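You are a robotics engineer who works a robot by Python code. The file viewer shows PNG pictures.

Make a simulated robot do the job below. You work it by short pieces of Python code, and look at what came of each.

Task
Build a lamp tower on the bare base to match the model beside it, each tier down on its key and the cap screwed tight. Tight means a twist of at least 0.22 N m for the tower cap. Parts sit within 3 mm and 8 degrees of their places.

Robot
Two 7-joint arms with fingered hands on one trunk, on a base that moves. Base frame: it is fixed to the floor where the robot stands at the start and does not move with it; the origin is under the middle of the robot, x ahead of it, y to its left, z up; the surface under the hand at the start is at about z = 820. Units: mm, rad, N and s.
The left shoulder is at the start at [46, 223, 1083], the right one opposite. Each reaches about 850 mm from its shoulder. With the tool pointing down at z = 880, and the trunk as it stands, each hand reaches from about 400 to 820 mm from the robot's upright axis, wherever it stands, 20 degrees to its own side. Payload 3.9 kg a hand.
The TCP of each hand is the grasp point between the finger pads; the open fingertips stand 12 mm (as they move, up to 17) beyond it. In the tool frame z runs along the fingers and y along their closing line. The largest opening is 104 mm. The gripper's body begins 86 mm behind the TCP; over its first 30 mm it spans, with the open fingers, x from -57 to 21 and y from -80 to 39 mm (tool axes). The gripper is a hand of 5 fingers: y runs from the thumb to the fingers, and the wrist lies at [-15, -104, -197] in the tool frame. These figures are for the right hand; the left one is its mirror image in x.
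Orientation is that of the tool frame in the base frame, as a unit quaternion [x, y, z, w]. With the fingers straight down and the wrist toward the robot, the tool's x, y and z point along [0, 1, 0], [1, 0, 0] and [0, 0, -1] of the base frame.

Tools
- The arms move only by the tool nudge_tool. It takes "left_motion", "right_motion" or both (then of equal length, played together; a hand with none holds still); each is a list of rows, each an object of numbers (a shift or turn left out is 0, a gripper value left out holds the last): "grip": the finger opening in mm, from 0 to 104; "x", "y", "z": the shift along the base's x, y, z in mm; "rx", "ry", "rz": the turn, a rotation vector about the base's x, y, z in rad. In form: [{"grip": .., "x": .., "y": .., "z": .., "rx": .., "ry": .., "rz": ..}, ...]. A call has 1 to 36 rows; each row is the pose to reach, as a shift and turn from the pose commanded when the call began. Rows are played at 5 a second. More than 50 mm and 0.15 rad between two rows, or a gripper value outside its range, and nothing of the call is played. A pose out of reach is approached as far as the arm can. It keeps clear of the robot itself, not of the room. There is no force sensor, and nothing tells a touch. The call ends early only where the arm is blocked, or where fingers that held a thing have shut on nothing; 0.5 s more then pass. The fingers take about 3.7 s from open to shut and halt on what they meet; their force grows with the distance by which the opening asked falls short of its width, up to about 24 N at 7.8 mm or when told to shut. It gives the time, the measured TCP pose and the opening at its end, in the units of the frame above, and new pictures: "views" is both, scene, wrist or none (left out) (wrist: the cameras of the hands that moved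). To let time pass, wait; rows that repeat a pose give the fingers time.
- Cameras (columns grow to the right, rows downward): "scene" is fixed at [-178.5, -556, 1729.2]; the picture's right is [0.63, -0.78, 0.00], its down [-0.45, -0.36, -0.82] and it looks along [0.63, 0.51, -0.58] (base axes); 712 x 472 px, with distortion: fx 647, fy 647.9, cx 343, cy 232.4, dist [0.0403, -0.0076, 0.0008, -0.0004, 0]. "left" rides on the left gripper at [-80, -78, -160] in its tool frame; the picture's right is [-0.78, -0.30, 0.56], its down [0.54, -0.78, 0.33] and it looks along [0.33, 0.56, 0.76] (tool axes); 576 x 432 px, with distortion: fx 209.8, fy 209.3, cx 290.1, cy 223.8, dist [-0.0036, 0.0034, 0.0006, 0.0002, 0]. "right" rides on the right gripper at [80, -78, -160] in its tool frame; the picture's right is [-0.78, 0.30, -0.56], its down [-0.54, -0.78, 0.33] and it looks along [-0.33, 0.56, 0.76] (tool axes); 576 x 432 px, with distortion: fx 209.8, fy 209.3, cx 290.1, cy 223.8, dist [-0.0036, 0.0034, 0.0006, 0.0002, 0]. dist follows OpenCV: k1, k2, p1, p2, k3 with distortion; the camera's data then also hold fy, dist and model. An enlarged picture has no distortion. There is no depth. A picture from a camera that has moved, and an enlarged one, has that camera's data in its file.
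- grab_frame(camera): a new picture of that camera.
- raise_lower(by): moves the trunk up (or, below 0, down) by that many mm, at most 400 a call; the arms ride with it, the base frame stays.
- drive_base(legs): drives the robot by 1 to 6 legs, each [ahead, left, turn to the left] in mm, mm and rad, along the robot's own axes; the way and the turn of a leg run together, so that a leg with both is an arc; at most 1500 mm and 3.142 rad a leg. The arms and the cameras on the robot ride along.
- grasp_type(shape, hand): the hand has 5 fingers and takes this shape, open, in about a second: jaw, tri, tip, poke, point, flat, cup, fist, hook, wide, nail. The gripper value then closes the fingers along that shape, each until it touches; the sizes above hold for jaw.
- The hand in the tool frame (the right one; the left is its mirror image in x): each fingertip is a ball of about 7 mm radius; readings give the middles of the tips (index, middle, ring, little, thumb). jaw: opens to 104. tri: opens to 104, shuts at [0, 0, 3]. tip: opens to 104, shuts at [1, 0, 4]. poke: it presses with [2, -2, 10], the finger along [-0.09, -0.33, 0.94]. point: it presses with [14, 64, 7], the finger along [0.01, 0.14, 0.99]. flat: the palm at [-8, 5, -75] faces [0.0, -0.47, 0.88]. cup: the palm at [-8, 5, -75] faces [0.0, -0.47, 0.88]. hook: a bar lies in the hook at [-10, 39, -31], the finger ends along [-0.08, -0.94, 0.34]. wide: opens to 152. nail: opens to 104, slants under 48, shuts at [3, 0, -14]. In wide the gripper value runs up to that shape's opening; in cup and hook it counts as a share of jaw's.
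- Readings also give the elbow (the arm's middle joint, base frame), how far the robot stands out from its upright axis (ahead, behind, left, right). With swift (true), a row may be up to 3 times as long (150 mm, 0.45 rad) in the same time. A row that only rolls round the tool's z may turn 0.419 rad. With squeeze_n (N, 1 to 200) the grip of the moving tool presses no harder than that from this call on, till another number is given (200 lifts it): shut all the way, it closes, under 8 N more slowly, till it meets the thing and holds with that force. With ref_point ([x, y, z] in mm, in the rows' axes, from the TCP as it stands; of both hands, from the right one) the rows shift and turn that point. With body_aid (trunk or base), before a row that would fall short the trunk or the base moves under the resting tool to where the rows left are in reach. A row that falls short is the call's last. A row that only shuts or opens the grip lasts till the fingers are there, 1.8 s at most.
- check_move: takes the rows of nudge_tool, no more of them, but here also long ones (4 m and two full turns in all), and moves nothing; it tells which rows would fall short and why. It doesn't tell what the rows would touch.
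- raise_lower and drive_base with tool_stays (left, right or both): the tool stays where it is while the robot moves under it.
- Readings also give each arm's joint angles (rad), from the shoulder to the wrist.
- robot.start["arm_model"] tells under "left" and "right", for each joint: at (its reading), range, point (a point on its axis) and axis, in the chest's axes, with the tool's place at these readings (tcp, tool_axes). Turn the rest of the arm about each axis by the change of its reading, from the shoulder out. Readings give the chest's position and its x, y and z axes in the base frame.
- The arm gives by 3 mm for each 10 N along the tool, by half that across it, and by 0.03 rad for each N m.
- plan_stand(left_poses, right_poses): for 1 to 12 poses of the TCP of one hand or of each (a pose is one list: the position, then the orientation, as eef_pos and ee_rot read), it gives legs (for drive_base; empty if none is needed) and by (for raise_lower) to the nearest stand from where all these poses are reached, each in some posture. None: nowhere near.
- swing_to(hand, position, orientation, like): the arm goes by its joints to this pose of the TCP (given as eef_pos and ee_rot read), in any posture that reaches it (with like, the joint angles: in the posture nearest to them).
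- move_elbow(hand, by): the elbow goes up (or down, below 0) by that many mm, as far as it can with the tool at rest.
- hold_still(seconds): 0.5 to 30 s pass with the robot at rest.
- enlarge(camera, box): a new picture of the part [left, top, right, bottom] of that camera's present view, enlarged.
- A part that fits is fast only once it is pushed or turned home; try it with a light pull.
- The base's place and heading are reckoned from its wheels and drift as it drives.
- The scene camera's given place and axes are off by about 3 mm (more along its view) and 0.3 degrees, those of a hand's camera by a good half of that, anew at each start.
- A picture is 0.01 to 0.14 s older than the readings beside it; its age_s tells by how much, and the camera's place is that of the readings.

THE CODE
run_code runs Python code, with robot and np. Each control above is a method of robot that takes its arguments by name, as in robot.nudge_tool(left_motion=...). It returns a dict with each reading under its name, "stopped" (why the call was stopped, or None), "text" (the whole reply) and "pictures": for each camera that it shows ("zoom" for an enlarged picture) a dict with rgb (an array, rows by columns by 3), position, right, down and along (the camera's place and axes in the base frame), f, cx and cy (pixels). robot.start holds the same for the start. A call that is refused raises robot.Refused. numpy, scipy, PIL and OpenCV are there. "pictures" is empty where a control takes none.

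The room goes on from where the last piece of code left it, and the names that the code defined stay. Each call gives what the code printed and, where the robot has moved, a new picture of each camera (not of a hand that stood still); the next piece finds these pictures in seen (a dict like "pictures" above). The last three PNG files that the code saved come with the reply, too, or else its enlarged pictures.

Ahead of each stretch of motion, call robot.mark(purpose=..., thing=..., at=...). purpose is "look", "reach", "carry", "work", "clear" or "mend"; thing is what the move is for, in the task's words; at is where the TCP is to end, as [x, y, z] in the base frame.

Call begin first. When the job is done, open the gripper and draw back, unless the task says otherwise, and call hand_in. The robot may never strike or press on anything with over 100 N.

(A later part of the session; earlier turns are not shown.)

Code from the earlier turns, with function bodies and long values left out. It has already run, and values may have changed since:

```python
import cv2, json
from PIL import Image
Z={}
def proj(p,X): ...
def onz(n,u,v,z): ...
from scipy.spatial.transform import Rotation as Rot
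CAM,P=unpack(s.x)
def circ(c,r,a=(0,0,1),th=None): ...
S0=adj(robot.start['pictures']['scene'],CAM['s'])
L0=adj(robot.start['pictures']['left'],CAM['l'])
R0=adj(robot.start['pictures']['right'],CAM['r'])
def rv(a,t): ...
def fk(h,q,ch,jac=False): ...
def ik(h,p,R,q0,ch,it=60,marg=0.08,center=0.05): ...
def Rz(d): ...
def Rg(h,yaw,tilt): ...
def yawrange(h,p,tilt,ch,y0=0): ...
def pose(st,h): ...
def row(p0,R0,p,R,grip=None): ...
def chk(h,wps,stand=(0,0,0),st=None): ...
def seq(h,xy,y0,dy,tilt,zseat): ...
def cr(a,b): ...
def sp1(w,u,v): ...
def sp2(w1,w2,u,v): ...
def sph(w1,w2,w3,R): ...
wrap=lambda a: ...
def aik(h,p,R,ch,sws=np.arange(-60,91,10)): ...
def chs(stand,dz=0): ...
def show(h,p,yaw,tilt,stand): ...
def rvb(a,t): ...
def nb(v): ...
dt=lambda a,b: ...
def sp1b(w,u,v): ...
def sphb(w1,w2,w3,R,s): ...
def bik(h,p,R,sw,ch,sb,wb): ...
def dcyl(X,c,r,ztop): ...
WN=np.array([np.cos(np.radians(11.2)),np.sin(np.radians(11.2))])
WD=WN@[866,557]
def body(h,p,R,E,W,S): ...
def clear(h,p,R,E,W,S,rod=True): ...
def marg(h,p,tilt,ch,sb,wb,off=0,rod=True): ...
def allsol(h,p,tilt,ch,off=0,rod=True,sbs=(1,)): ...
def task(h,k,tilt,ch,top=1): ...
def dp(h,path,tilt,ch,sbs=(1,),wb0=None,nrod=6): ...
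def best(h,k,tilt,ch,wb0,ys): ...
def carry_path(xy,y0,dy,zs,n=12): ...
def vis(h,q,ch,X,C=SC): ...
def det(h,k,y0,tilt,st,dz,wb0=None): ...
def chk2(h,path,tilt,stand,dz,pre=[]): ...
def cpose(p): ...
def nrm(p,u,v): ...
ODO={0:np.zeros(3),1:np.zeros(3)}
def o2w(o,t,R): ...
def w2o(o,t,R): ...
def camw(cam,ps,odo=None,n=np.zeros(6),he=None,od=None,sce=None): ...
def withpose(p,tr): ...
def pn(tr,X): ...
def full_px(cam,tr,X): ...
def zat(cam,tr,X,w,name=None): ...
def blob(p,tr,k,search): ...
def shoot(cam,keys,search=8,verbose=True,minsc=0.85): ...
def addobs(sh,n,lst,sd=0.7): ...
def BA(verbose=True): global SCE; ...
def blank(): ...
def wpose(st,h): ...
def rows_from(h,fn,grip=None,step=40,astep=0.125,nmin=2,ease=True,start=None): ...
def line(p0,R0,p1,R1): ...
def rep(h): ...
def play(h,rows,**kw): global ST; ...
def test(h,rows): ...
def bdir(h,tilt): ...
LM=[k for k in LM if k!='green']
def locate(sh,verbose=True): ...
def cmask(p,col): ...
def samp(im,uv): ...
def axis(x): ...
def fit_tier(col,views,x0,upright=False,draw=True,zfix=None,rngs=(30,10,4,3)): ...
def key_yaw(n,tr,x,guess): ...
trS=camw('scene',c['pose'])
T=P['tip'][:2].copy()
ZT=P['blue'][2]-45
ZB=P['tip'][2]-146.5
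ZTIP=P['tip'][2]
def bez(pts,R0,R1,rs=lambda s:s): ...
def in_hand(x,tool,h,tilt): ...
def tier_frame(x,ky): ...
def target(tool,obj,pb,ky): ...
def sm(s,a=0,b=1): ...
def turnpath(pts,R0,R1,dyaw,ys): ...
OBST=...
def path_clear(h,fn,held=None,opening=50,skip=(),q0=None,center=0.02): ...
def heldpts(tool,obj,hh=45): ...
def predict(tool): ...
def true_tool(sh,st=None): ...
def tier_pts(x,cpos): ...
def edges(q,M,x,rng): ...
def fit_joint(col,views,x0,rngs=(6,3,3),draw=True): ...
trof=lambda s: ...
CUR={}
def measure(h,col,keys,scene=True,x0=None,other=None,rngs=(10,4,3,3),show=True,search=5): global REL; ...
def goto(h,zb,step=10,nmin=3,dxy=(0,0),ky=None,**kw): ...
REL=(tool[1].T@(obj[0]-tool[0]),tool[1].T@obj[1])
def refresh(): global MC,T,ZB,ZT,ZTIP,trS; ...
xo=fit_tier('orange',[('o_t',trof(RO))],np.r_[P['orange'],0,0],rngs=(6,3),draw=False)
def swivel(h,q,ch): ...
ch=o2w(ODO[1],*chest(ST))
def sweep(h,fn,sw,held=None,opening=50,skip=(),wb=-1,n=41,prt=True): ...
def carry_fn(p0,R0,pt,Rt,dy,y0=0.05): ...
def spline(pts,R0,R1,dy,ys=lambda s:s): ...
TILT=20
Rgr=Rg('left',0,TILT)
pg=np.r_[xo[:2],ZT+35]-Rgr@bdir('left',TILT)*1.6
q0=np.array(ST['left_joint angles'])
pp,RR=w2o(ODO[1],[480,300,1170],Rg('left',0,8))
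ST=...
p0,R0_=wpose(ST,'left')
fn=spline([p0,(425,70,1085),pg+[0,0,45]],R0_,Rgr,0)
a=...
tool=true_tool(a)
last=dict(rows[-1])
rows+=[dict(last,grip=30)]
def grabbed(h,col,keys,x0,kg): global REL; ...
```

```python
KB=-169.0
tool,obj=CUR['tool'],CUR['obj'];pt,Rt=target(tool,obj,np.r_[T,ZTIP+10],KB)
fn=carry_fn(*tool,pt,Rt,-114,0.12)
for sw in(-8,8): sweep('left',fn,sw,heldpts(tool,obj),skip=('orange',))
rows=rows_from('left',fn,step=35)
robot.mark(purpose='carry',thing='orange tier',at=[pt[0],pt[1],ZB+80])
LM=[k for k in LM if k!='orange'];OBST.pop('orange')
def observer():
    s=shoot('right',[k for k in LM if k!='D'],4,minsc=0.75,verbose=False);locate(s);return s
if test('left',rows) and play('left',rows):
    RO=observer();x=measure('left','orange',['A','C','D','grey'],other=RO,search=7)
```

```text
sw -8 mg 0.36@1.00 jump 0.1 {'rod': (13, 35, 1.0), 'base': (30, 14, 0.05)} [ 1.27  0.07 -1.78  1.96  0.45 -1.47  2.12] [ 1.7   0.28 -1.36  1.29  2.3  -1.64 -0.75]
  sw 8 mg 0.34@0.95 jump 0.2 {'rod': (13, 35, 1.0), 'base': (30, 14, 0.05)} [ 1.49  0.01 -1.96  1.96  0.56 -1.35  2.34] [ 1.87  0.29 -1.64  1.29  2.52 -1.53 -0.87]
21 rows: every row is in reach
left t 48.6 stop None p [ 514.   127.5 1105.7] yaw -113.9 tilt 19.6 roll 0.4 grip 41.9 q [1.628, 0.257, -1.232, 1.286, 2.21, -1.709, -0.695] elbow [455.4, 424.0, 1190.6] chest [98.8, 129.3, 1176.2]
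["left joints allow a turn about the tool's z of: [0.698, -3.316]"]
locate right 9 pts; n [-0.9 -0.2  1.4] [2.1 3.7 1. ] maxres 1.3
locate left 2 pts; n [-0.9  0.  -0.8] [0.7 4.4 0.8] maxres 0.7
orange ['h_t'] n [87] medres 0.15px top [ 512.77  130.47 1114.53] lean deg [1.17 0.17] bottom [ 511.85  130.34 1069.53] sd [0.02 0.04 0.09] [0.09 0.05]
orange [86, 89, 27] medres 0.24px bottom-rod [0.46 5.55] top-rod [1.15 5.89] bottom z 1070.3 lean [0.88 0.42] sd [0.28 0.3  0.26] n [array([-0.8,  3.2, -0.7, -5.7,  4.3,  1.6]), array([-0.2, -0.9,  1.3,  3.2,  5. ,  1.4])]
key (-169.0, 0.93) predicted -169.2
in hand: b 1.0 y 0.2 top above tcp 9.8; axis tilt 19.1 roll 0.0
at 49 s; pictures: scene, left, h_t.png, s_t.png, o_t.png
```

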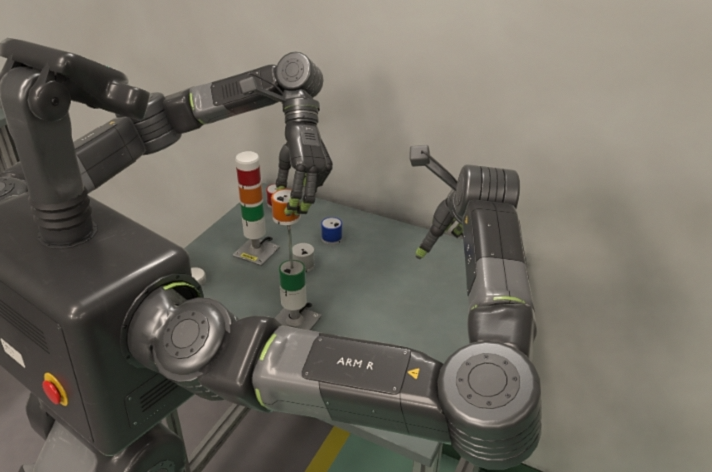

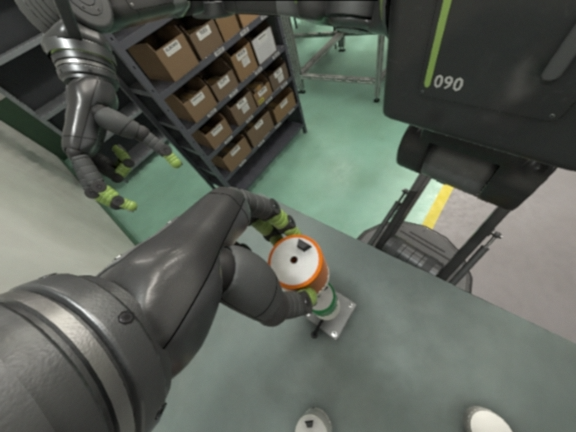

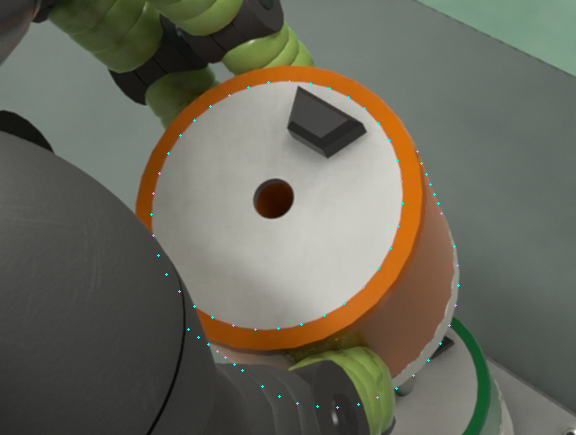

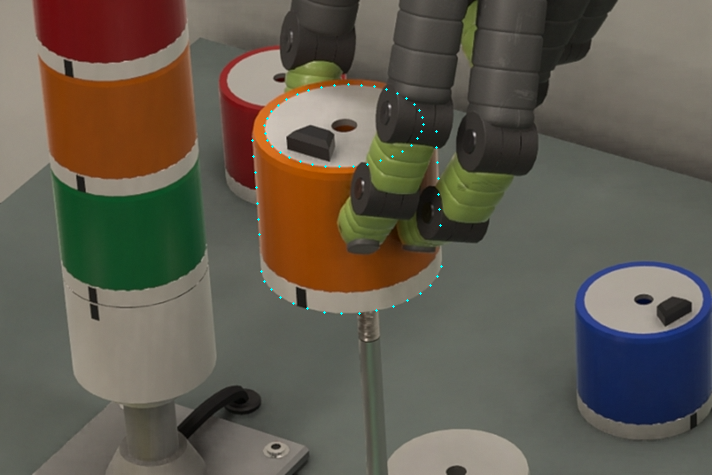

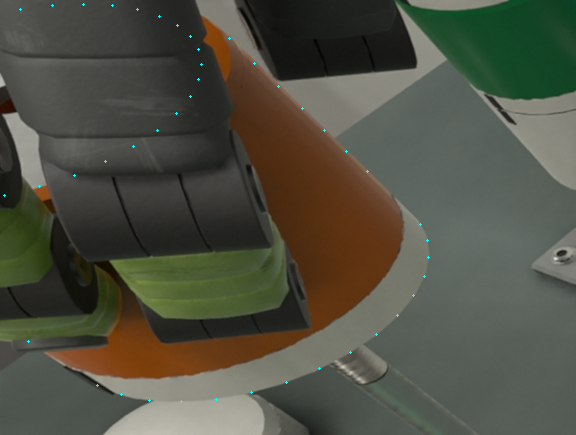

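```python
goto('left',ZTIP+2.2)
def rodcheck():
    for n,tr in[('o_t',trof(RO))]:
        q=withpose(Z[n],tr);im=np.array(Image.open(n+'.png'))
        for z in(ZTIP-10.5,ZTIP-30):
            for u in proj(q,circ(np.r_[T,z],3)[::6]): cv2.circle(im,tuple(int(round(v)) for v in u),1,(255,0,255),-1)
        Image.fromarray(im).save(n+'.png')
RO=observer();x=measure('left','orange',['A','C','D','grey'],other=RO,search=7);rodcheck()
```

```text
3 rows: every row is in reach
left t 50.3 stop None p [ 512.9  122.3 1095.9] yaw -113.8 tilt 18.9 roll -0.4 grip 41.9 q [1.62, 0.25, -1.241, 1.306, 2.185, -1.686, -0.688] elbow [454.3, 421.1, 1185.5] chest [98.9, 129.1, 1176.2]
["left joints allow a turn about the tool's z of: [0.698, -3.316]"]
locate right 9 pts; n [-1.1 -0.7  1.3] [2.4 3.4 0.7] maxres 1.3
locate left 2 pts; n [-0.2  0.1 -1.1] [ 1.3  0.3 -2.9] maxres 1.1
orange ['h_t'] n [86] medres 0.14px top [ 510.94  123.91 1105.56] lean deg [ 0.01 -0.45] bottom [ 510.93  124.27 1060.56] sd [0.02 0.04 0.1 ] [0.11 0.06]
orange [87, 86, 31] medres 0.19px bottom-rod [-0.39 -0.84] top-rod [-0.57 -1.03] bottom z 1061.0 lean [-0.24 -0.24] sd [0.2  0.22 0.19] n [array([-0.2,  2.8, -1.1, -3.9,  0. ,  0.1]), array([-0.3, -1.5,  1.3,  3.6,  4.9,  1.1])]
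key (-169.0, 0.92) predicted -169.2
in hand: b 1.0 y 0.2 top above tcp 9.7; axis tilt 19.1 roll 0.0
at 50 s; pictures: scene, left, h_t.png, s_t.png, o_t.png
```

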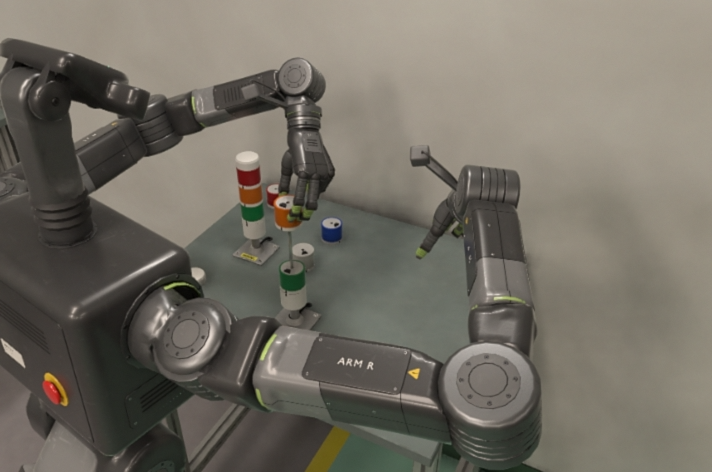

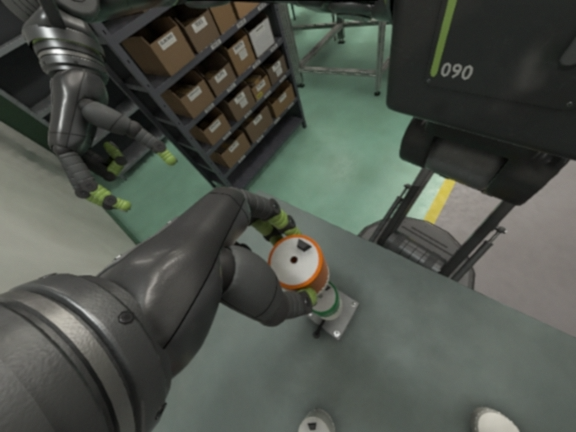

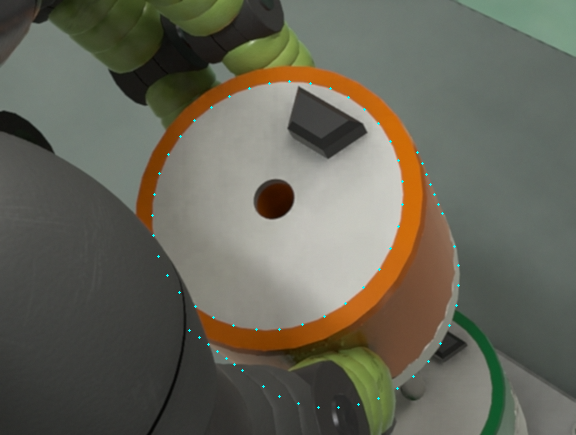

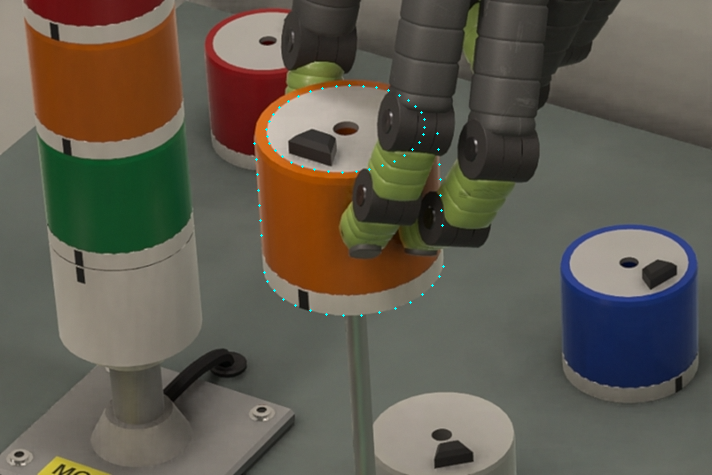

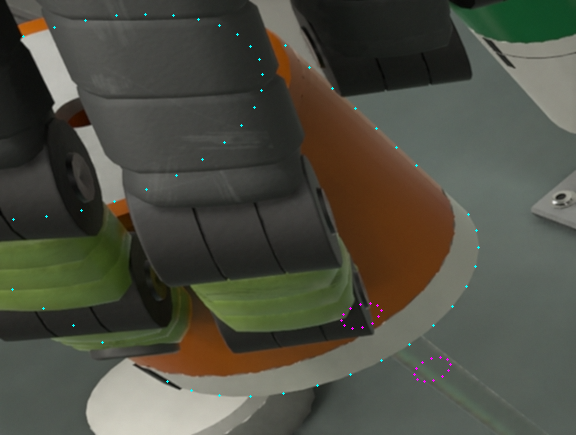

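```python
def engage(h,depth=7):
    pt,Rt=target(CUR['tool'],CUR['obj'],np.r_[T,ZTIP-depth],KB); r=rows_from(h,line(*CUR['tool'],pt,Rt),nmin=1,ease=False)[-1]
    rows=[dict(r,z=r['z']*f) for f in(0.1,0.35,0.65,1)]
    return test(h,rows) and play(h,rows)
engage('left')
x=measure('left','orange',['A','C','D','grey'],other=RO,search=7,show=False)
if CUR['obj'][0][2]<ZTIP-4.5:
    goto('left',ZTIP-50,step=11)
    x=measure('left','orange',['A','C','D','grey'],other=RO,search=7)
```

```text
4 rows: every row is in reach
left t 51.4 stop None p [ 513.3  123.6 1087. ] yaw -113.9 tilt 19.2 roll -0.0 grip 41.9 q [1.599, 0.255, -1.243, 1.309, 2.176, -1.681, -0.7] elbow [455.8, 419.2, 1178.4] chest [99.0, 129.2, 1176.1]
["left joints allow a turn about the tool's z of: [0.698, -3.316]"]
locate left 2 pts; n [ 0.  -0.1 -0.7] [-0.1 -0.5 -0.4] maxres 0.6
orange ['h_t'] n [87] medres 0.13px top [ 511.51  125.81 1096.06] lean deg [0.42 0.02] bottom [ 511.18  125.8  1051.07] sd [0.02 0.04 0.09] [0.09 0.05]
orange [86, 84, 35] medres 0.23px bottom-rod [0.23 0.01] top-rod [0.37 0.03] bottom z 1051.9 lean [0.18 0.02] sd [0.2  0.22 0.19] n [array([ 0.7,  1.2, -0.2, -2.3,  0.7,  2. ]), array([-0.1, -1.5,  1.5,  3.4,  5.2,  1.2])]
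key (-169.1, 0.93) predicted -169.2
in hand: b 1.0 y 0.2 top above tcp 9.8; axis tilt 19.1 roll 0.1
6 rows: every row is in reach
left t 53.0 stop None p [ 513.6  123.3 1044.6] yaw -113.8 tilt 19.0 roll -0.1 grip 41.2 q [1.529, 0.276, -1.281, 1.346, 2.131, -1.623, -0.742] elbow [453.2, 428.6, 1159.6] chest [99.0, 129.2, 1177.7]
["left joints allow a turn about the tool's z of: [0.873, -3.491]"]
locate left 2 pts; n [-0.5  0.1 -0.9] [ 1.1  1.7 -1.6] maxres 0.6
orange ['h_t'] n [78] medres 0.15px top [ 511.64  126.06 1054.11] lean deg [0.09 0.02] bottom [ 511.58  126.05 1009.11] sd [0.02 0.05 0.12] [0.11 0.09]
orange [78, 73, 34] medres 0.24px bottom-rod [0.17 0.38] top-rod [-0.03  0.34] bottom z 1009.1 lean [-0.25 -0.05] sd [0.2  0.22 0.21] n [array([-0.5,  1.6, -1.5, -2.5,  1.8, -0.6]), array([-0.5, -1.6,  1.2,  3.6,  4.5,  1.1])]
key (-168.6, 0.92) predicted -169.2
in hand: b 1.1 y -0.2 top above tcp 10.0; axis tilt 19.5 roll 0.3
at 53 s; pictures: scene, left, h_t.png, s_t.png, o_t.png
```

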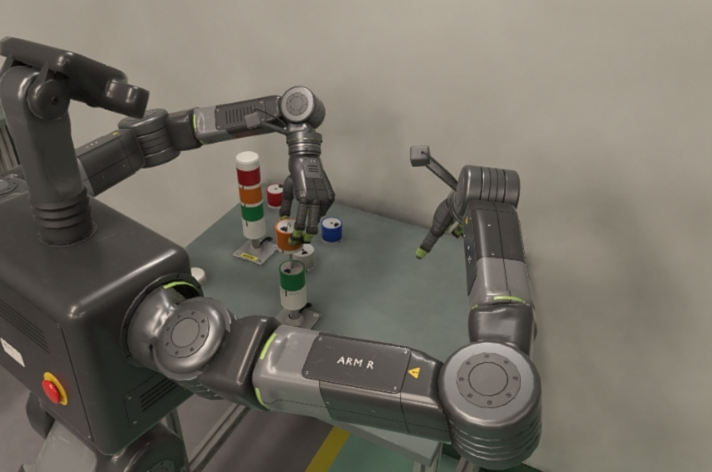

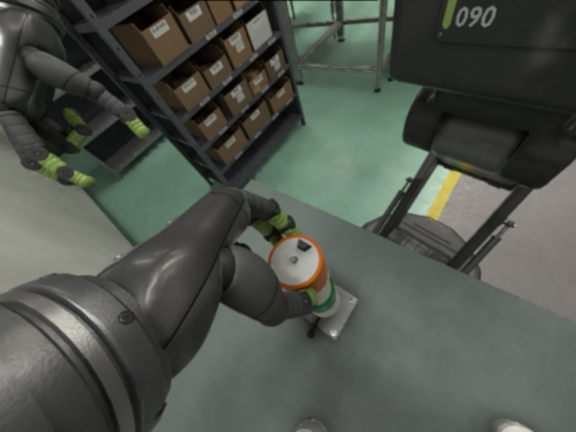

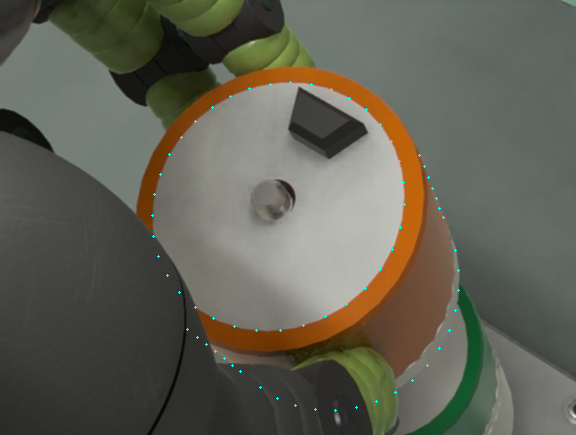

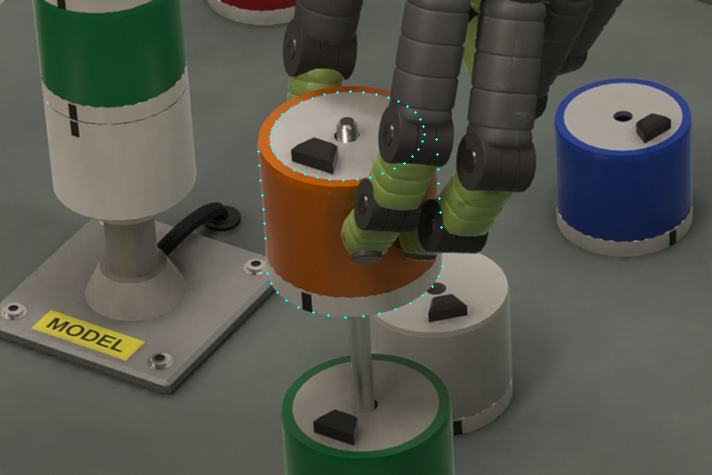

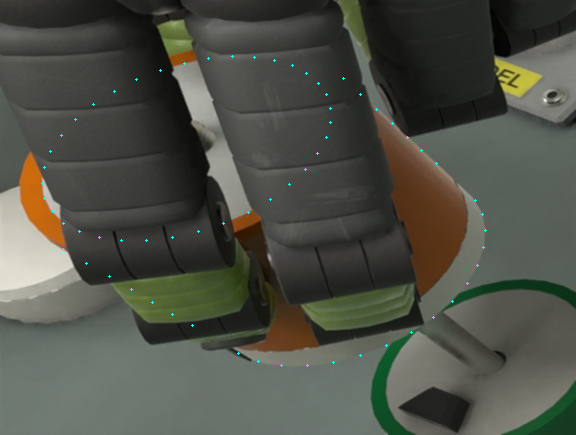

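```python
goto('left',ZB+45-1.2,step=13)
x=measure('left','orange',['A','C','D','grey'],other=RO,search=7,show=False);print(ZB+45)
# red tier, from the resting cameras
zat('scene',trS,P['red']-[0,0,10],90,'s_r');zat('right',trof(RO),P['red']-[0,0,10],70,'o_r')
xr=fit_tier('red',[('s_r',trS),('o_r',trof(RO))],np.r_[P['red'],0,0],rngs=(6,3),upright=True,zfix=ZT+45,draw=False);print(key_yaw('s_r',trS,xr,-13),key_yaw('o_r',trof(RO),xr,-13))
zat('scene',trS,np.r_[T,ZB+45],100,'s_t');
```

```text
6 rows: every row is in reach
left t 54.5 stop None p [512.5 122.7 991.7] yaw -113.8 tilt 19.0 roll 0.0 grip 41.2 q [1.436, 0.284, -1.307, 1.358, 2.061, -1.576, -0.794] elbow [447.6, 431.7, 1126.2] chest [99.0, 129.0, 1177.7]
["left joints allow a turn about the tool's z of: [1.047, -3.665]"]
locate left 2 pts; n [-0.4  0.8 -0.7] [ 3.6  0.9 -1.8] maxres 0.4
orange ['h_t'] n [77] medres 0.17px top [ 511.45  126.57 1001.46] lean deg [ 0.62 -0.05] bottom [510.96 126.61 956.46] sd [0.02 0.04 0.1 ] [0.1  0.05]
orange [78, 78, 42] medres 0.23px bottom-rod [-0.59  0.72] top-rod [-0.33  0.67] bottom z 957.7 lean [ 0.33 -0.07] sd [0.19 0.21 0.21] n [array([-0.8,  1.9,  0.3,  1.5, -0.6,  0.3]), array([-0.8, -1.5,  1.7,  2.9,  3.8,  1.2])]
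key (-168.6, 0.92) predicted -168.7
in hand: b 1.1 y 0.1 top above tcp 9.8; axis tilt 18.9 roll -0.0
957.3320370037969
red ['s_r', 'o_r'] n [99, 103] medres 0.32px top [809.45 460.64 862.01] lean deg [-0. -0.] bottom [809.45 460.64 817.01] sd [0.07 0.09 0.07] [0.01 0.01]
(-11.2, 0.94) (-10.2, 0.89)
at 55 s; pictures: scene, left, s_r.png, o_r.png, s_t.png
```

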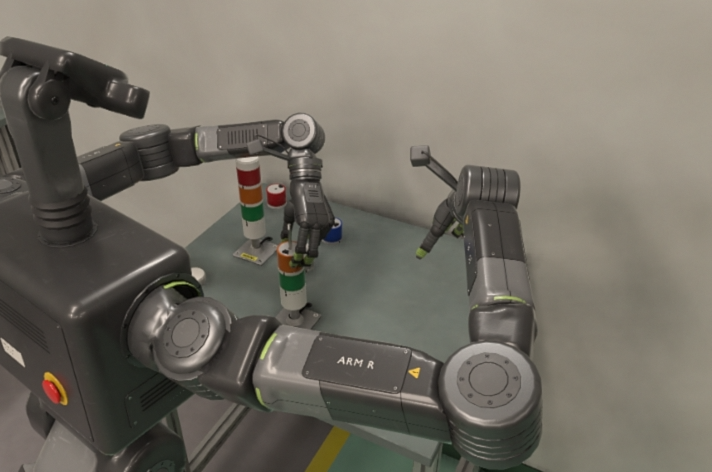

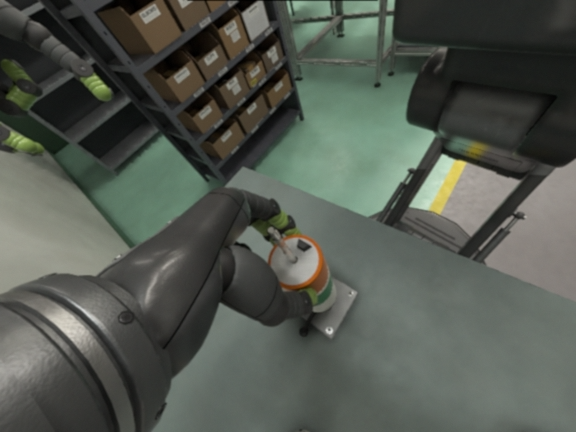

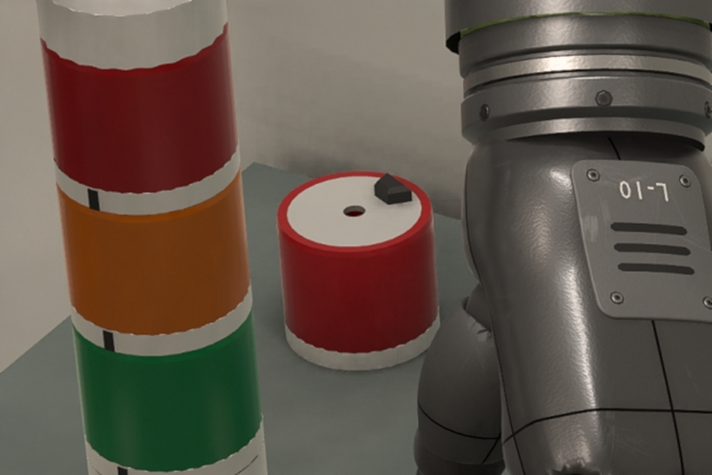

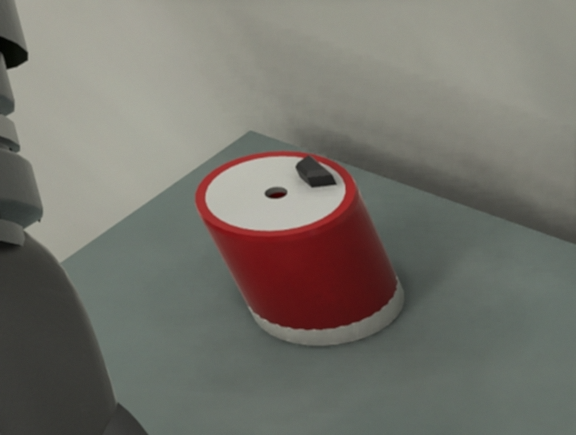

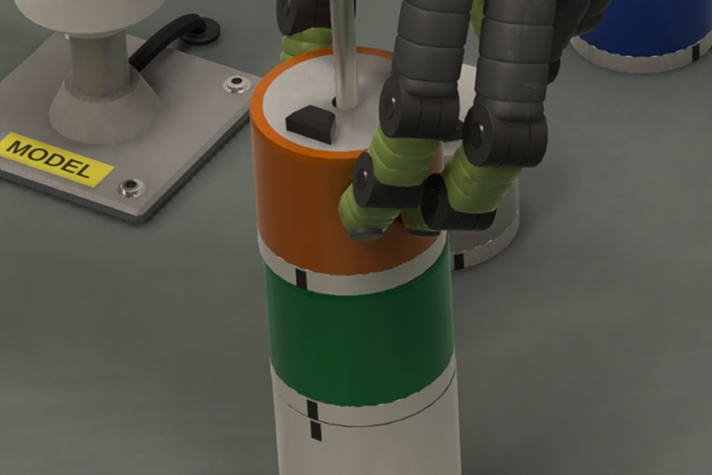

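```python
OBST['base']=(T,26,ZB+95)
def red_carry(p0,R0,pt,Rt,dy):
    return turnpath([p0,p0+[0,0,120],p0+[-15,-10,290],np.r_[700,270,pt[2]+55],pt+[50,40,25],pt],R0,Rt,dy,lambda s:sm(s,0.15,1.0))
for tilt,ys in[(0,(0,10,20)),(12,(15,25,35)),(20,(25,35,45))]:
  for y in ys:
    print(tilt,y)
    fn=red_carry(np.r_[xr[:2],ZT+35],Rg('left',y,tilt),np.r_[T,ZTIP+46],Rg('left',y-158,tilt),-158)
    for sw in(-12,15): sweep('left',fn,sw,skip=('red',))
    sweep('left',line(*fn(1),np.r_[T,ZB+125],fn(1)[1]),-12,skip=('rod','base'))
```

```text
0 0
  sw -12 mg 0.09@0.93 jump 0.1 {'model': (47, 11, 0.1), 'rod': (40, 18, 0.95), 'wall': (-8, 15, 0.0)} [ 1.27  0.57 -1.27  0.81  1.13 -0.83  0.27] [ 1.69  0.18 -1.28  1.27  2.24 -1.88 -1.46]
  sw 15 mg 0.27@0.90 jump 0.1 {'model': (47, 11, 0.1), 'rod': (40, 18, 0.95), 'wall': (-8, 15, 0.0)} [ 1.48  0.57 -1.82  0.81  1.51 -0.64  0.34] [ 1.96  0.2  -1.72  1.27  2.56 -1.69 -1.68]
  sw -12 mg 0.12@0.00 jump 0.0 {} [ 1.69  0.18 -1.28  1.27  2.24 -1.88 -1.46] [ 1.57  0.21 -1.33  1.33  2.14 -1.8  -1.51]
0 10
  sw -12 mg 0.20@0.93 jump 0.1 {'model': (35, 6, 0.0), 'rod': (40, 17, 0.98), 'wall': (-6, 15, 0.0)} [ 1.27  0.56 -1.28  0.85  0.96 -0.89  0.56] [ 1.68  0.24 -1.27  1.33  2.23 -1.78 -1.31]
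  sw 15 mg 0.28@0.85 jump 0.1 {'model': (36, 6, 0.0), 'rod': (40, 17, 0.98), 'wall': (-6, 15, 0.0)} [ 1.49  0.56 -1.83  0.85  1.31 -0.7   0.68] [ 1.97  0.26 -1.73  1.33  2.57 -1.57 -1.54]
  sw -12 mg 0.23@0.00 jump 0.0 {} [ 1.68  0.24 -1.27  1.33  2.23 -1.78 -1.31] [ 1.57  0.26 -1.32  1.4   2.14 -1.69 -1.36]
0 20
  sw -12 mg 0.31@0.93 jump 0.1 {'model': (20, 6, 0.0), 'rod': (40, 17, 0.95), 'wall': (-3, 15, 0.0)} [ 1.28  0.53 -1.29  0.86  0.84 -0.97  0.8 ] [ 1.68  0.29 -1.27  1.41  2.21 -1.67 -1.16]
  sw 15 mg 0.29@0.90 jump 0.1 {'model': (20, 6, 0.0), 'rod': (40, 17, 0.95), 'wall': (-3, 15, 0.0)} [ 1.49  0.53 -1.84  0.86  1.18 -0.8   0.94] [ 1.98  0.31 -1.73  1.41  2.56 -1.45 -1.39]
  sw -12 mg 0.34@0.00 jump 0.0 {} [ 1.68  0.29 -1.27  1.41  2.21 -1.67 -1.16] [ 1.56  0.32 -1.32  1.47  2.12 -1.59 -1.21]
12 15
  sw -12 mg 0.07@0.90 jump 0.1 {'model': (45, 19, 0.53), 'rod': (38, 18, 0.95), 'wall': (-4, 15, 0.0)} [ 1.24  0.61 -1.25  0.87  1.11 -0.79  0.62] [ 1.68  0.14 -1.29  1.18  2.24 -1.9  -1.17]
  sw 15 mg 0.24@0.90 jump 0.1 {'model': (45, 19, 0.53), 'rod': (38, 18, 0.95), 'wall': (-4, 15, 0.0)} [ 1.47  0.62 -1.82  0.87  1.47 -0.6   0.71] [ 1.93  0.15 -1.72  1.18  2.57 -1.72 -1.37]
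  sw -12 mg 0.11@0.00 jump 0.0 {} [ 1.68  0.14 -1.29  1.18  2.24 -1.9  -1.17] [ 1.57  0.17 -1.34  1.25  2.15 -1.82 -1.22]
12 25
  sw -12 mg 0.18@0.93 jump 0.1 {'model': (43, 7, 0.0), 'rod': (38, 18, 0.98), 'wall': (2, 15, 0.0)} [ 1.23  0.61 -1.26  0.93  0.92 -0.86  0.93] [ 1.68  0.2  -1.29  1.25  2.24 -1.79 -1.02]
  sw 15 mg 0.26@0.83 jump 0.1 {'model': (43, 7, 0.0), 'rod': (38, 18, 0.98), 'wall': (2, 15, 0.0)} [ 1.48  0.61 -1.83  0.93  1.23 -0.67  1.07] [ 1.95  0.22 -1.73  1.25  2.59 -1.6  -1.24]
  sw -12 mg 0.21@0.00 jump 0.0 {} [ 1.68  0.2  -1.29  1.25  2.24 -1.79 -1.02] [ 1.56  0.23 -1.33  1.32  2.15 -1.71 -1.08]
12 35
  sw -12 mg 0.30@0.93 jump 0.1 {'model': (25, 7, 0.0), 'rod': (39, 18, 0.98), 'wall': (9, 15, 0.0)} [ 1.24  0.59 -1.27  0.95  0.79 -0.96  1.18] [ 1.67  0.27 -1.28  1.33  2.22 -1.68 -0.88]
  sw 15 mg 0.27@0.88 jump 0.1 {'model': (25, 7, 0.0), 'rod': (39, 18, 0.98), 'wall': (9, 15, 0.0)} [ 1.49  0.59 -1.84  0.95  1.09 -0.78  1.35] [ 1.96  0.28 -1.74  1.33  2.58 -1.48 -1.1 ]
  sw -12 mg 0.33@0.00 jump 0.0 {} [ 1.67  0.27 -1.28  1.33  2.22 -1.68 -0.88] [ 1.55  0.29 -1.33  1.39  2.13 -1.6  -0.93]
20 25
  sw -12 mg 0.06@0.90 jump 0.1 {'model': (43, 19, 0.53), 'rod': (37, 18, 0.98), 'wall': (4, 15, 0.0)} [ 1.2   0.66 -1.23  0.95  1.03 -0.75  0.91] [ 1.67  0.12 -1.3   1.12  2.26 -1.91 -0.98]
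  sw 15 mg 0.22@0.90 jump 0.1 {'model': (43, 19, 0.53), 'rod': (37, 18, 0.98), 'wall': (4, 15, 0.0)} [ 1.46  0.67 -1.82  0.95  1.33 -0.55  1.05] [ 1.91  0.14 -1.74  1.12  2.61 -1.74 -1.19]
  sw -12 mg 0.10@0.00 jump 0.0 {} [ 1.67  0.12 -1.3   1.12  2.26 -1.91 -0.98] [ 1.56  0.15 -1.34  1.18  2.18 -1.83 -1.04]
20 35
  sw -12 mg 0.19@0.93 jump 0.1 {'model': (41, 19, 0.53), 'rod': (38, 18, 0.98), 'wall': (12, 15, 0.0)} [ 1.19  0.65 -1.24  1.01  0.83 -0.84  1.23] [ 1.66  0.2  -1.3   1.2   2.26 -1.79 -0.84]
  sw 15 mg 0.23@0.83 jump 0.2 {'model': (41, 19, 0.53), 'rod': (38, 18, 0.98), 'wall': (12, 15, 0.0)} [ 1.47  0.66 -1.83  1.01  1.09 -0.65  1.43] [ 1.92  0.21 -1.75  1.2   2.62 -1.61 -1.06]
  sw -12 mg 0.22@0.00 jump 0.0 {} [ 1.66  0.2  -1.3   1.2   2.26 -1.79 -0.84] [ 1.55  0.22 -1.34  1.26  2.18 -1.71 -0.9 ]
20 45
  sw -12 mg 0.31@0.93 jump 0.1 {'model': (22, 7, 0.0), 'rod': (38, 18, 0.98), 'wall': (21, 15, 0.0)} [ 1.2   0.63 -1.26  1.04  0.69 -0.95  1.48] [ 1.66  0.27 -1.29  1.29  2.25 -1.67 -0.7 ]
  sw 15 mg 0.23@0.88 jump 0.2 {'model': (22, 7, 0.0), 'rod': (38, 18, 0.98), 'wall': (21, 15, 0.0)} [ 1.47  0.63 -1.84  1.04  0.96 -0.77  1.69] [ 1.94  0.28 -1.76  1.29  2.62 -1.48 -0.92]
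  sw -12 mg 0.34@0.00 jump 0.0 {} [ 1.66  0.27 -1.29  1.29  2.25 -1.67 -0.7 ] [ 1.54  0.29 -1.33  1.35  2.17 -1.59 -0.76]
at 55 s; pictures: none, as the robot has not moved
```

```python
print('wall behind table edge by',[round(onz(S0,u,v,z)[:2]@WN-WD) for u,v,z in[(487,445,100),(540,468,100)]],[round(onz(R0,u,v,0)[:2]@WN-WD) for u,v in[(287,248),(312,258)]],[round(onz(L0,u,v,0)[:2]@WN-WD) for u,v in[(326,288),(258,344)]])
Rgr=Rg('left',36,20); pg=np.r_[xr[:2],ZT+35]-Rgr@bdir('left',20)*1.2
p0,R0_=CUR['tool'];pe=pg+[0,0,45]
fn=turnpath([p0,p0+[0,0,110],p0+[20,15,190],np.r_[700,270,1170],pg+[-15,-10,290],pg+[0,0,150],pe],R0_,Rgr,150,lambda s:sm(s,0.08,0.85))
for sw in(-15,10): sweep('left',fn,sw,opening=72,skip=('base',))
rows=[{'grip':72}]+rows_from('left',fn,grip=72,step=42,astep=0.135);test('left',rows)
fn2=red_carry(pg,Rgr,np.r_[T,ZTIP+46],Rg('left',36-158,20),-158);po,Ro=w2o(ODO[1],p0,R0_)
test('left',rows[::2]+[row(po,Ro,*w2o(ODO[1],*fn2(s))) for s in np.linspace(0,1,12)]);blank()
```

```text
wall behind table edge by [18, 13] [5, 4] [-7, -11]
  sw -15 mg 0.35@0.15 jump 0.1 {'model': (40, 19, 0.6), 'rod': (6, 14, 0.0), 'red': (20, 18, 1.0), 'wall': (8, 20, 1.0)} [ 1.44  0.29 -1.31  1.36  2.07 -1.58 -0.8 ] [ 1.23  0.68 -1.19  1.09  0.83 -0.96  1.22]
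  sw 10 mg 0.33@0.23 jump 0.1 {'model': (40, 19, 0.6), 'rod': (6, 14, 0.0), 'red': (20, 18, 1.0), 'wall': (8, 20, 1.0)} [ 1.71  0.3  -1.74  1.36  2.42 -1.36 -0.98] [ 1.51  0.7  -1.75  1.09  1.08 -0.76  1.4 ]
27 rows: every row is in reach
26 rows: every row is in reach
at 55 s; pictures: scene, blank.png
```

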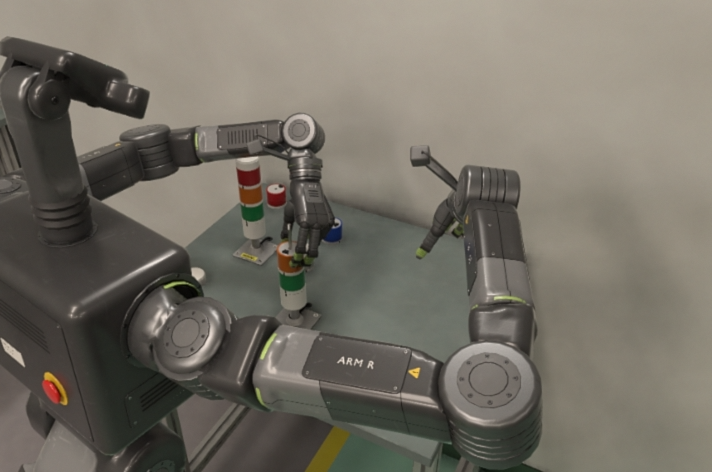

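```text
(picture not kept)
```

```python
e=[round((onz(withpose(Z['s_r'],trS),u,v,ZT)[:2]-xr[:2])@WN) for u,v in[(256,163),(460,227)]];print('table edge behind red',e)
assert min(e)>66
robot.mark(purpose='clear',thing='orange tier',at=(p0+[0,0,110]).tolist())
play('left',rows[:1])
robot.mark(purpose='reach',thing='red tier',at=pg.tolist())
play('left',rows[1:])
a=shoot('left',['red','blue','grey'],8,minsc=0.7);trL=locate(a);print(true_tool(a)[0],pg)
zat('scene',trS,np.r_[700,420,960],200,'s_w');
```

```text
table edge behind red [71, 68]
left t 56.2 stop None p [513.2 123.5 991.3] yaw -113.8 tilt 19.0 roll 0.0 grip 72.6 q [1.435, 0.284, -1.309, 1.354, 2.059, -1.574, -0.798] elbow [450.9, 429.8, 1127.1] chest [98.7, 129.2, 1177.7]
["left joints allow a turn about the tool's z of: [1.047, -3.665]"]
left t 62.6 stop None p [810.5 457.9 896.6] yaw 35.9 tilt 19.6 roll 0.1 grip 72.6 q [1.47, 0.698, -1.658, 1.089, 1.03, -0.808, 1.382] elbow [390.5, 551.2, 1139.3] chest [97.3, 129.3, 1177.7]
["left joints allow a turn about the tool's z of: [0.524, -0.873]"]
left red:0.97(-1.5,-1.2)
locate left 1 pts; n [0.9 0.6 0.4] [ 1.8 -2.2 -0.3] maxres 0.1
[811.267 456.897 896.863] [808.747 461.612 851.976]
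at 63 s; pictures: scene, left, s_w.png
```

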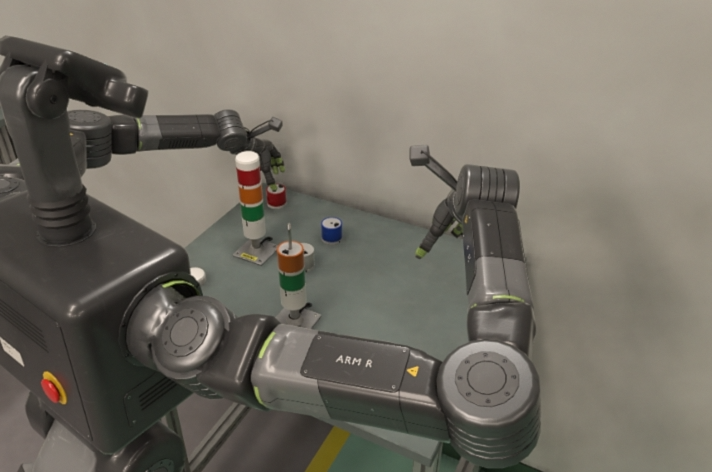

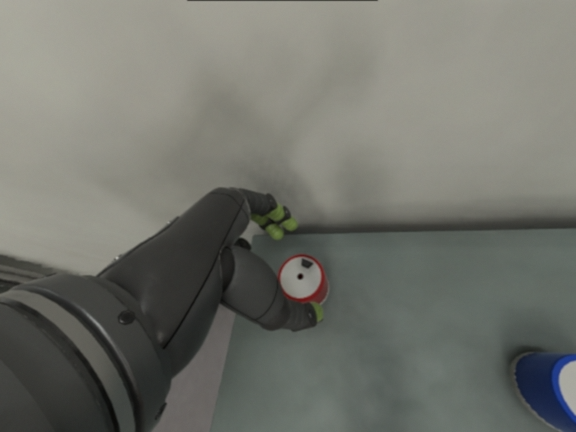

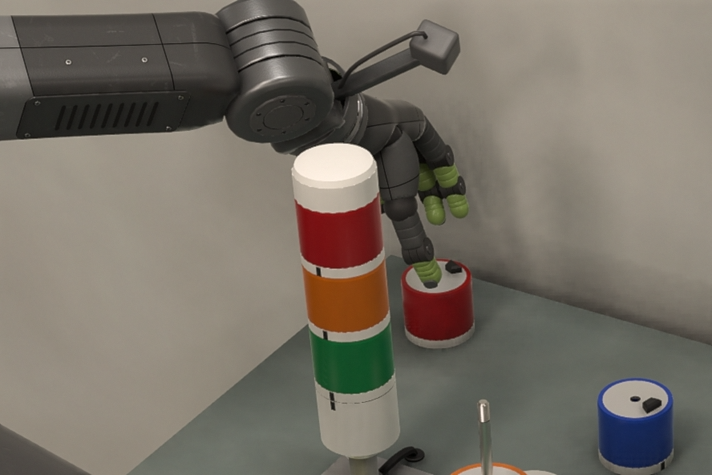

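```python
tool=true_tool(a);tg=pg.copy();tg[:2]=tool[0][:2]+0.75*(pg-tool[0])[:2]
rows=rows_from('left',line(*tool,tg,Rgr),step=18);rows+=[dict(rows[-1],grip=30)]
if test('left',rows): play('left',rows);print(ST['left_fingertips'])
grabbed('left','red',['blue'],xr,-11)
tool,obj=CUR['tool'],CUR['obj'];pt,Rt=target(tool,obj,np.r_[T+[0,-2],ZTIP+11],KB)
fn=red_carry(*tool,pt,Rt,-158)
for sw in(-12,8): sweep('left',fn,sw,heldpts(tool,obj),skip=('red',))
rows=rows_from('left',fn,step=38);test('left',rows)
```

```text
6 rows: every row is in reach
left t 65.4 stop None p [807.1 458.9 850.2] yaw 36.3 tilt 19.9 roll -0.6 grip 42.7 q [1.382, 0.674, -1.651, 1.031, 0.984, -0.733, 1.415] elbow [395.4, 544.4, 1117.6] chest [97.4, 129.3, 1177.7]
["left joints allow a turn about the tool's z of: [0.349, -0.873]"]
[[-7.5, 27.3, 4.0], [8.3, 27.9, 3.6], [25.5, -7.2, -60.5], [36.2, -7.9, -65.9], [0.1, -30.8, 3.1]]
locate left 0 pts; n [0. 0. 0.] [0. 0. 0.] maxres None
red ['h_t'] n [79] medres 0.17px top [807.65 460.72 862.9 ] lean deg [-0.19  0.28] bottom [807.79 460.5  817.9 ] sd [0.04 0.04 0.11] [0.12 0.05]
in hand: b -1.5 y 0.6 top above tcp 12.9; axis tilt 19.8 roll -0.4
key (-11.4, 0.95)
  sw -12 mg 0.21@0.93 jump 0.1 {'model': (36, 30, 0.55), 'rod': (13, 41, 1.0), 'base': (63, 23, 1.0), 'wall': (14, 15, 0.0)} [ 1.19  0.65 -1.25  1.01  0.82 -0.85  1.25] [ 1.66  0.2  -1.3   1.22  2.25 -1.77 -0.82]
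  sw 8 mg 0.34@0.90 jump 0.1 {'model': (36, 30, 0.55), 'rod': (13, 41, 1.0), 'base': (63, 23, 1.0), 'wall': (14, 15, 0.0)} [ 1.4   0.66 -1.68  1.01  1.02 -0.71  1.41] [ 1.86  0.22 -1.63  1.22  2.52 -1.63 -0.97]
28 rows: every row is in reach
at 65 s; pictures: scene, left, h_t.png
```

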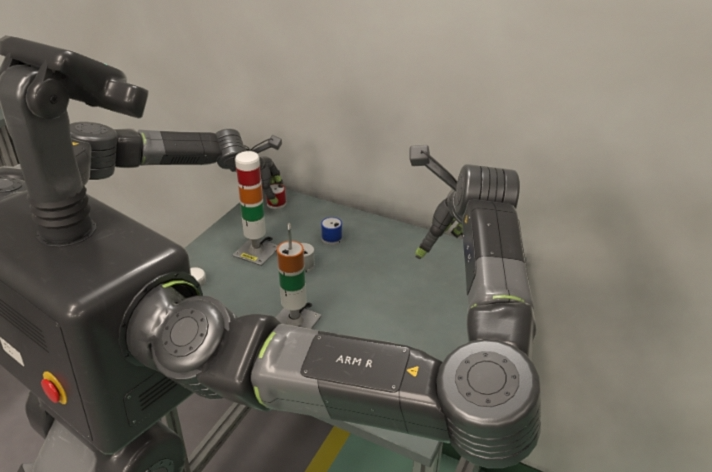

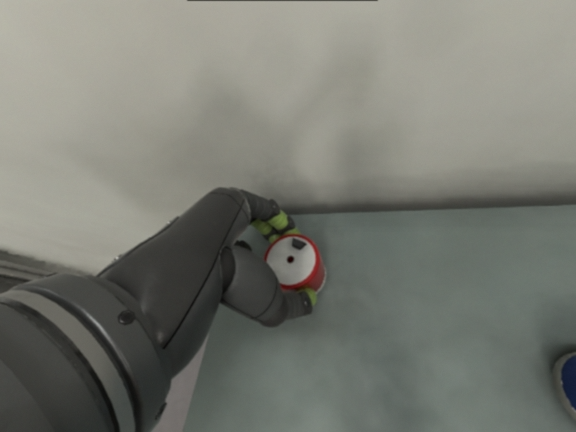

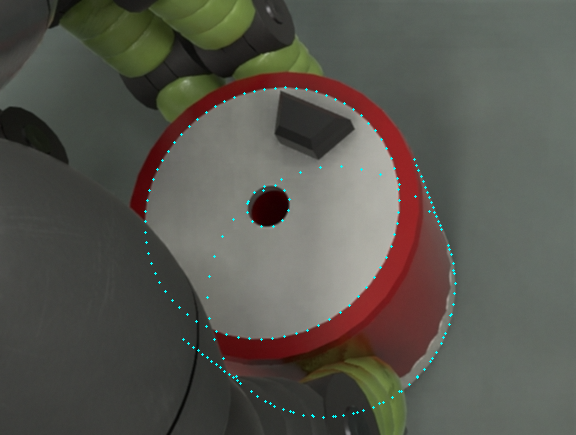

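```python
robot.mark(purpose='carry',thing='red tier',at=[T[0],T[1],ZB+123])
LM=[k for k in LM if k!='red'];OBST.pop('red')
if play('left',rows):
    RO=observer();x=measure('left','red',['A','C','D','grey'],other=RO,search=7)
```

```text
left t 72.0 stop None p [ 510.1  127.3 1103.8] yaw -121.2 tilt 19.8 roll -0.3 grip 41.5 q [1.632, 0.201, -1.239, 1.23, 2.215, -1.792, -0.791] elbow [460.1, 403.5, 1191.5] chest [98.6, 128.2, 1177.5]
["left joints allow a turn about the tool's z of: [0.524, -3.491]"]
locate right 8 pts; n [-0.3 -0.4  1.1] [0.9 2.8 0.2] maxres 1.0
locate left 3 pts; n [-0.7 -0.  -0.8] [ 0.3  3.  -1.6] maxres 0.7
red ['h_t'] n [69] medres 0.13px top [ 512.04  128.46 1115.85] lean deg [ 0.54 -0.22] bottom [ 511.62  128.63 1070.85] sd [0.03 0.07 0.17] [0.17 0.14]
red [69, 75, 42] medres 0.23px bottom-rod [0.08 2.82] top-rod [0.46 2.53] bottom z 1071.0 lean [ 0.5  -0.37] sd [0.23 0.25 0.22] n [array([-0.4,  1. , -1. , -1.7,  3.7, -1.8]), array([-0.3, -1. ,  1. ,  1.7,  2.6,  0.5])]
key (-170.1, 0.94) predicted -169.0
in hand: b -1.2 y 0.2 top above tcp 13.2; axis tilt 19.4 roll -0.1
at 72 s; pictures: scene, left, h_t.png, s_t.png, o_t.png
```

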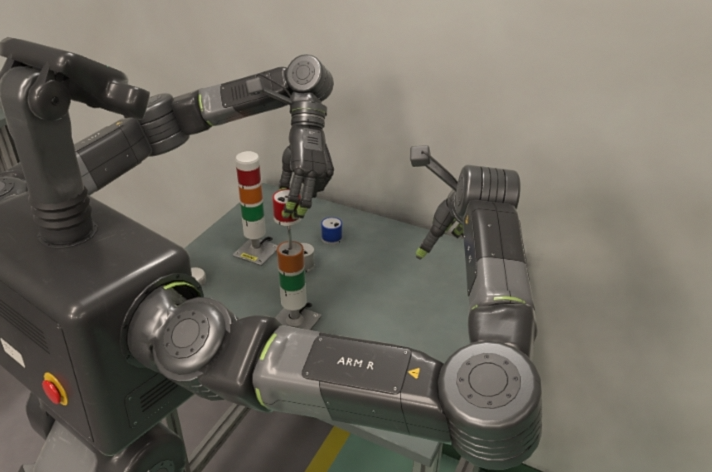

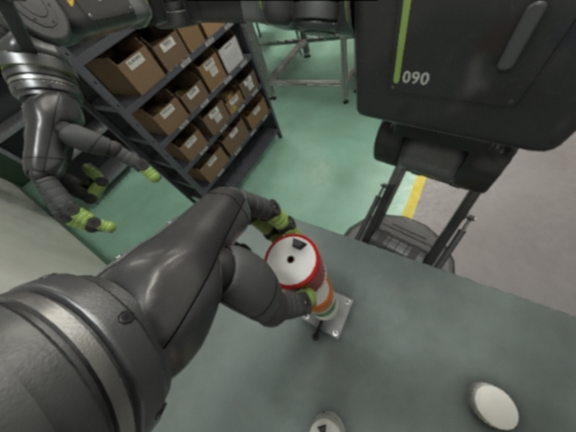

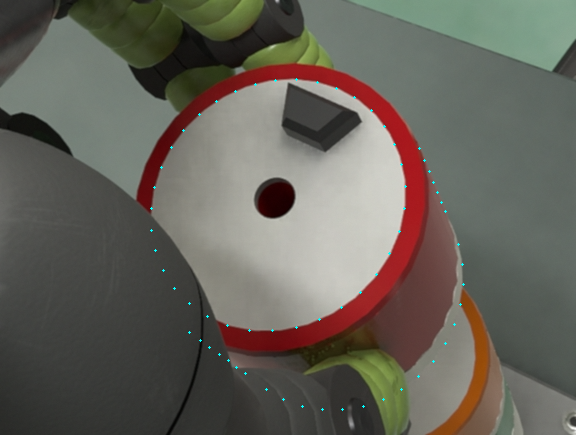

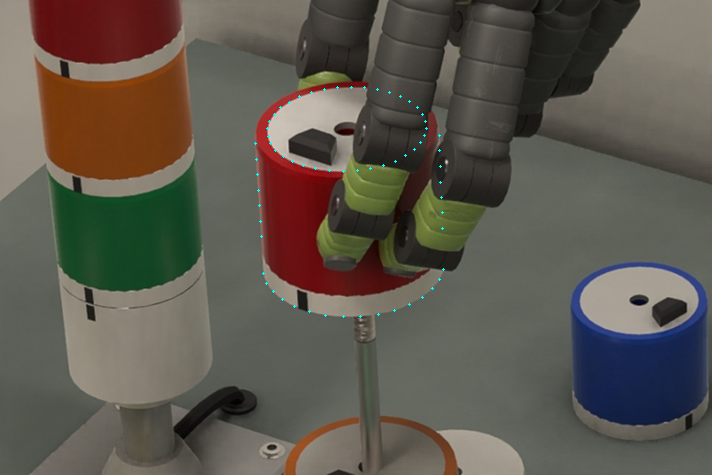

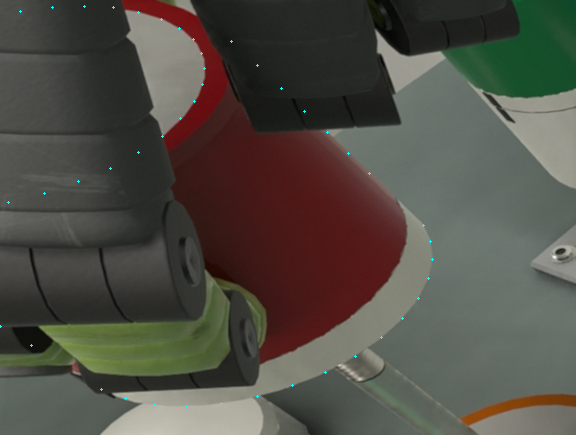

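```python
KB=-168.7
goto('left',ZTIP+2.2,dxy=(0,0.3))
x=measure('left','red',['A','C','D','grey'],other=RO,search=7)
if np.linalg.norm(CUR['obj'][0][:2]-T)<1.6:
    engage('left');x=measure('left','red',['A','C','D','grey'],other=RO,search=7)
```

```text
3 rows: every row is in reach
left t 73.0 stop None p [ 510.2  124.7 1092.8] yaw -120.1 tilt 19.0 roll -0.1 grip 42.3 q [1.609, 0.223, -1.239, 1.272, 2.196, -1.751, -0.778] elbow [456.5, 411.2, 1185.1] chest [98.7, 128.0, 1177.4]
["left joints allow a turn about the tool's z of: [0.698, -3.491]"]
locate left 2 pts; n [-0.4  0.5 -0. ] [ 2.8  1.9 -3.9] maxres 0.6
red ['h_t'] n [70] medres 0.15px top [ 509.5   128.53 1105.53] lean deg [ 0.   -0.14] bottom [ 509.49  128.63 1060.53] sd [0.03 0.07 0.18] [0.18 0.14]
red [70, 70, 41] medres 0.25px bottom-rod [-1.06  2.41] top-rod [-1.03  2.09] bottom z 1060.6 lean [ 0.04 -0.4 ] sd [0.25 0.27 0.24] n [array([ 1.3,  0.7, -0.3,  2.6,  6. , -2. ]), array([-0. , -1.1,  1. ,  1.8,  3.1,  0.5])]
key (-166.5, 0.95) predicted -168.9
in hand: b -0.8 y -0.0 top above tcp 13.5; axis tilt 19.3 roll 0.3
at 73 s; pictures: scene, left, h_t.png, s_t.png, o_t.png
```

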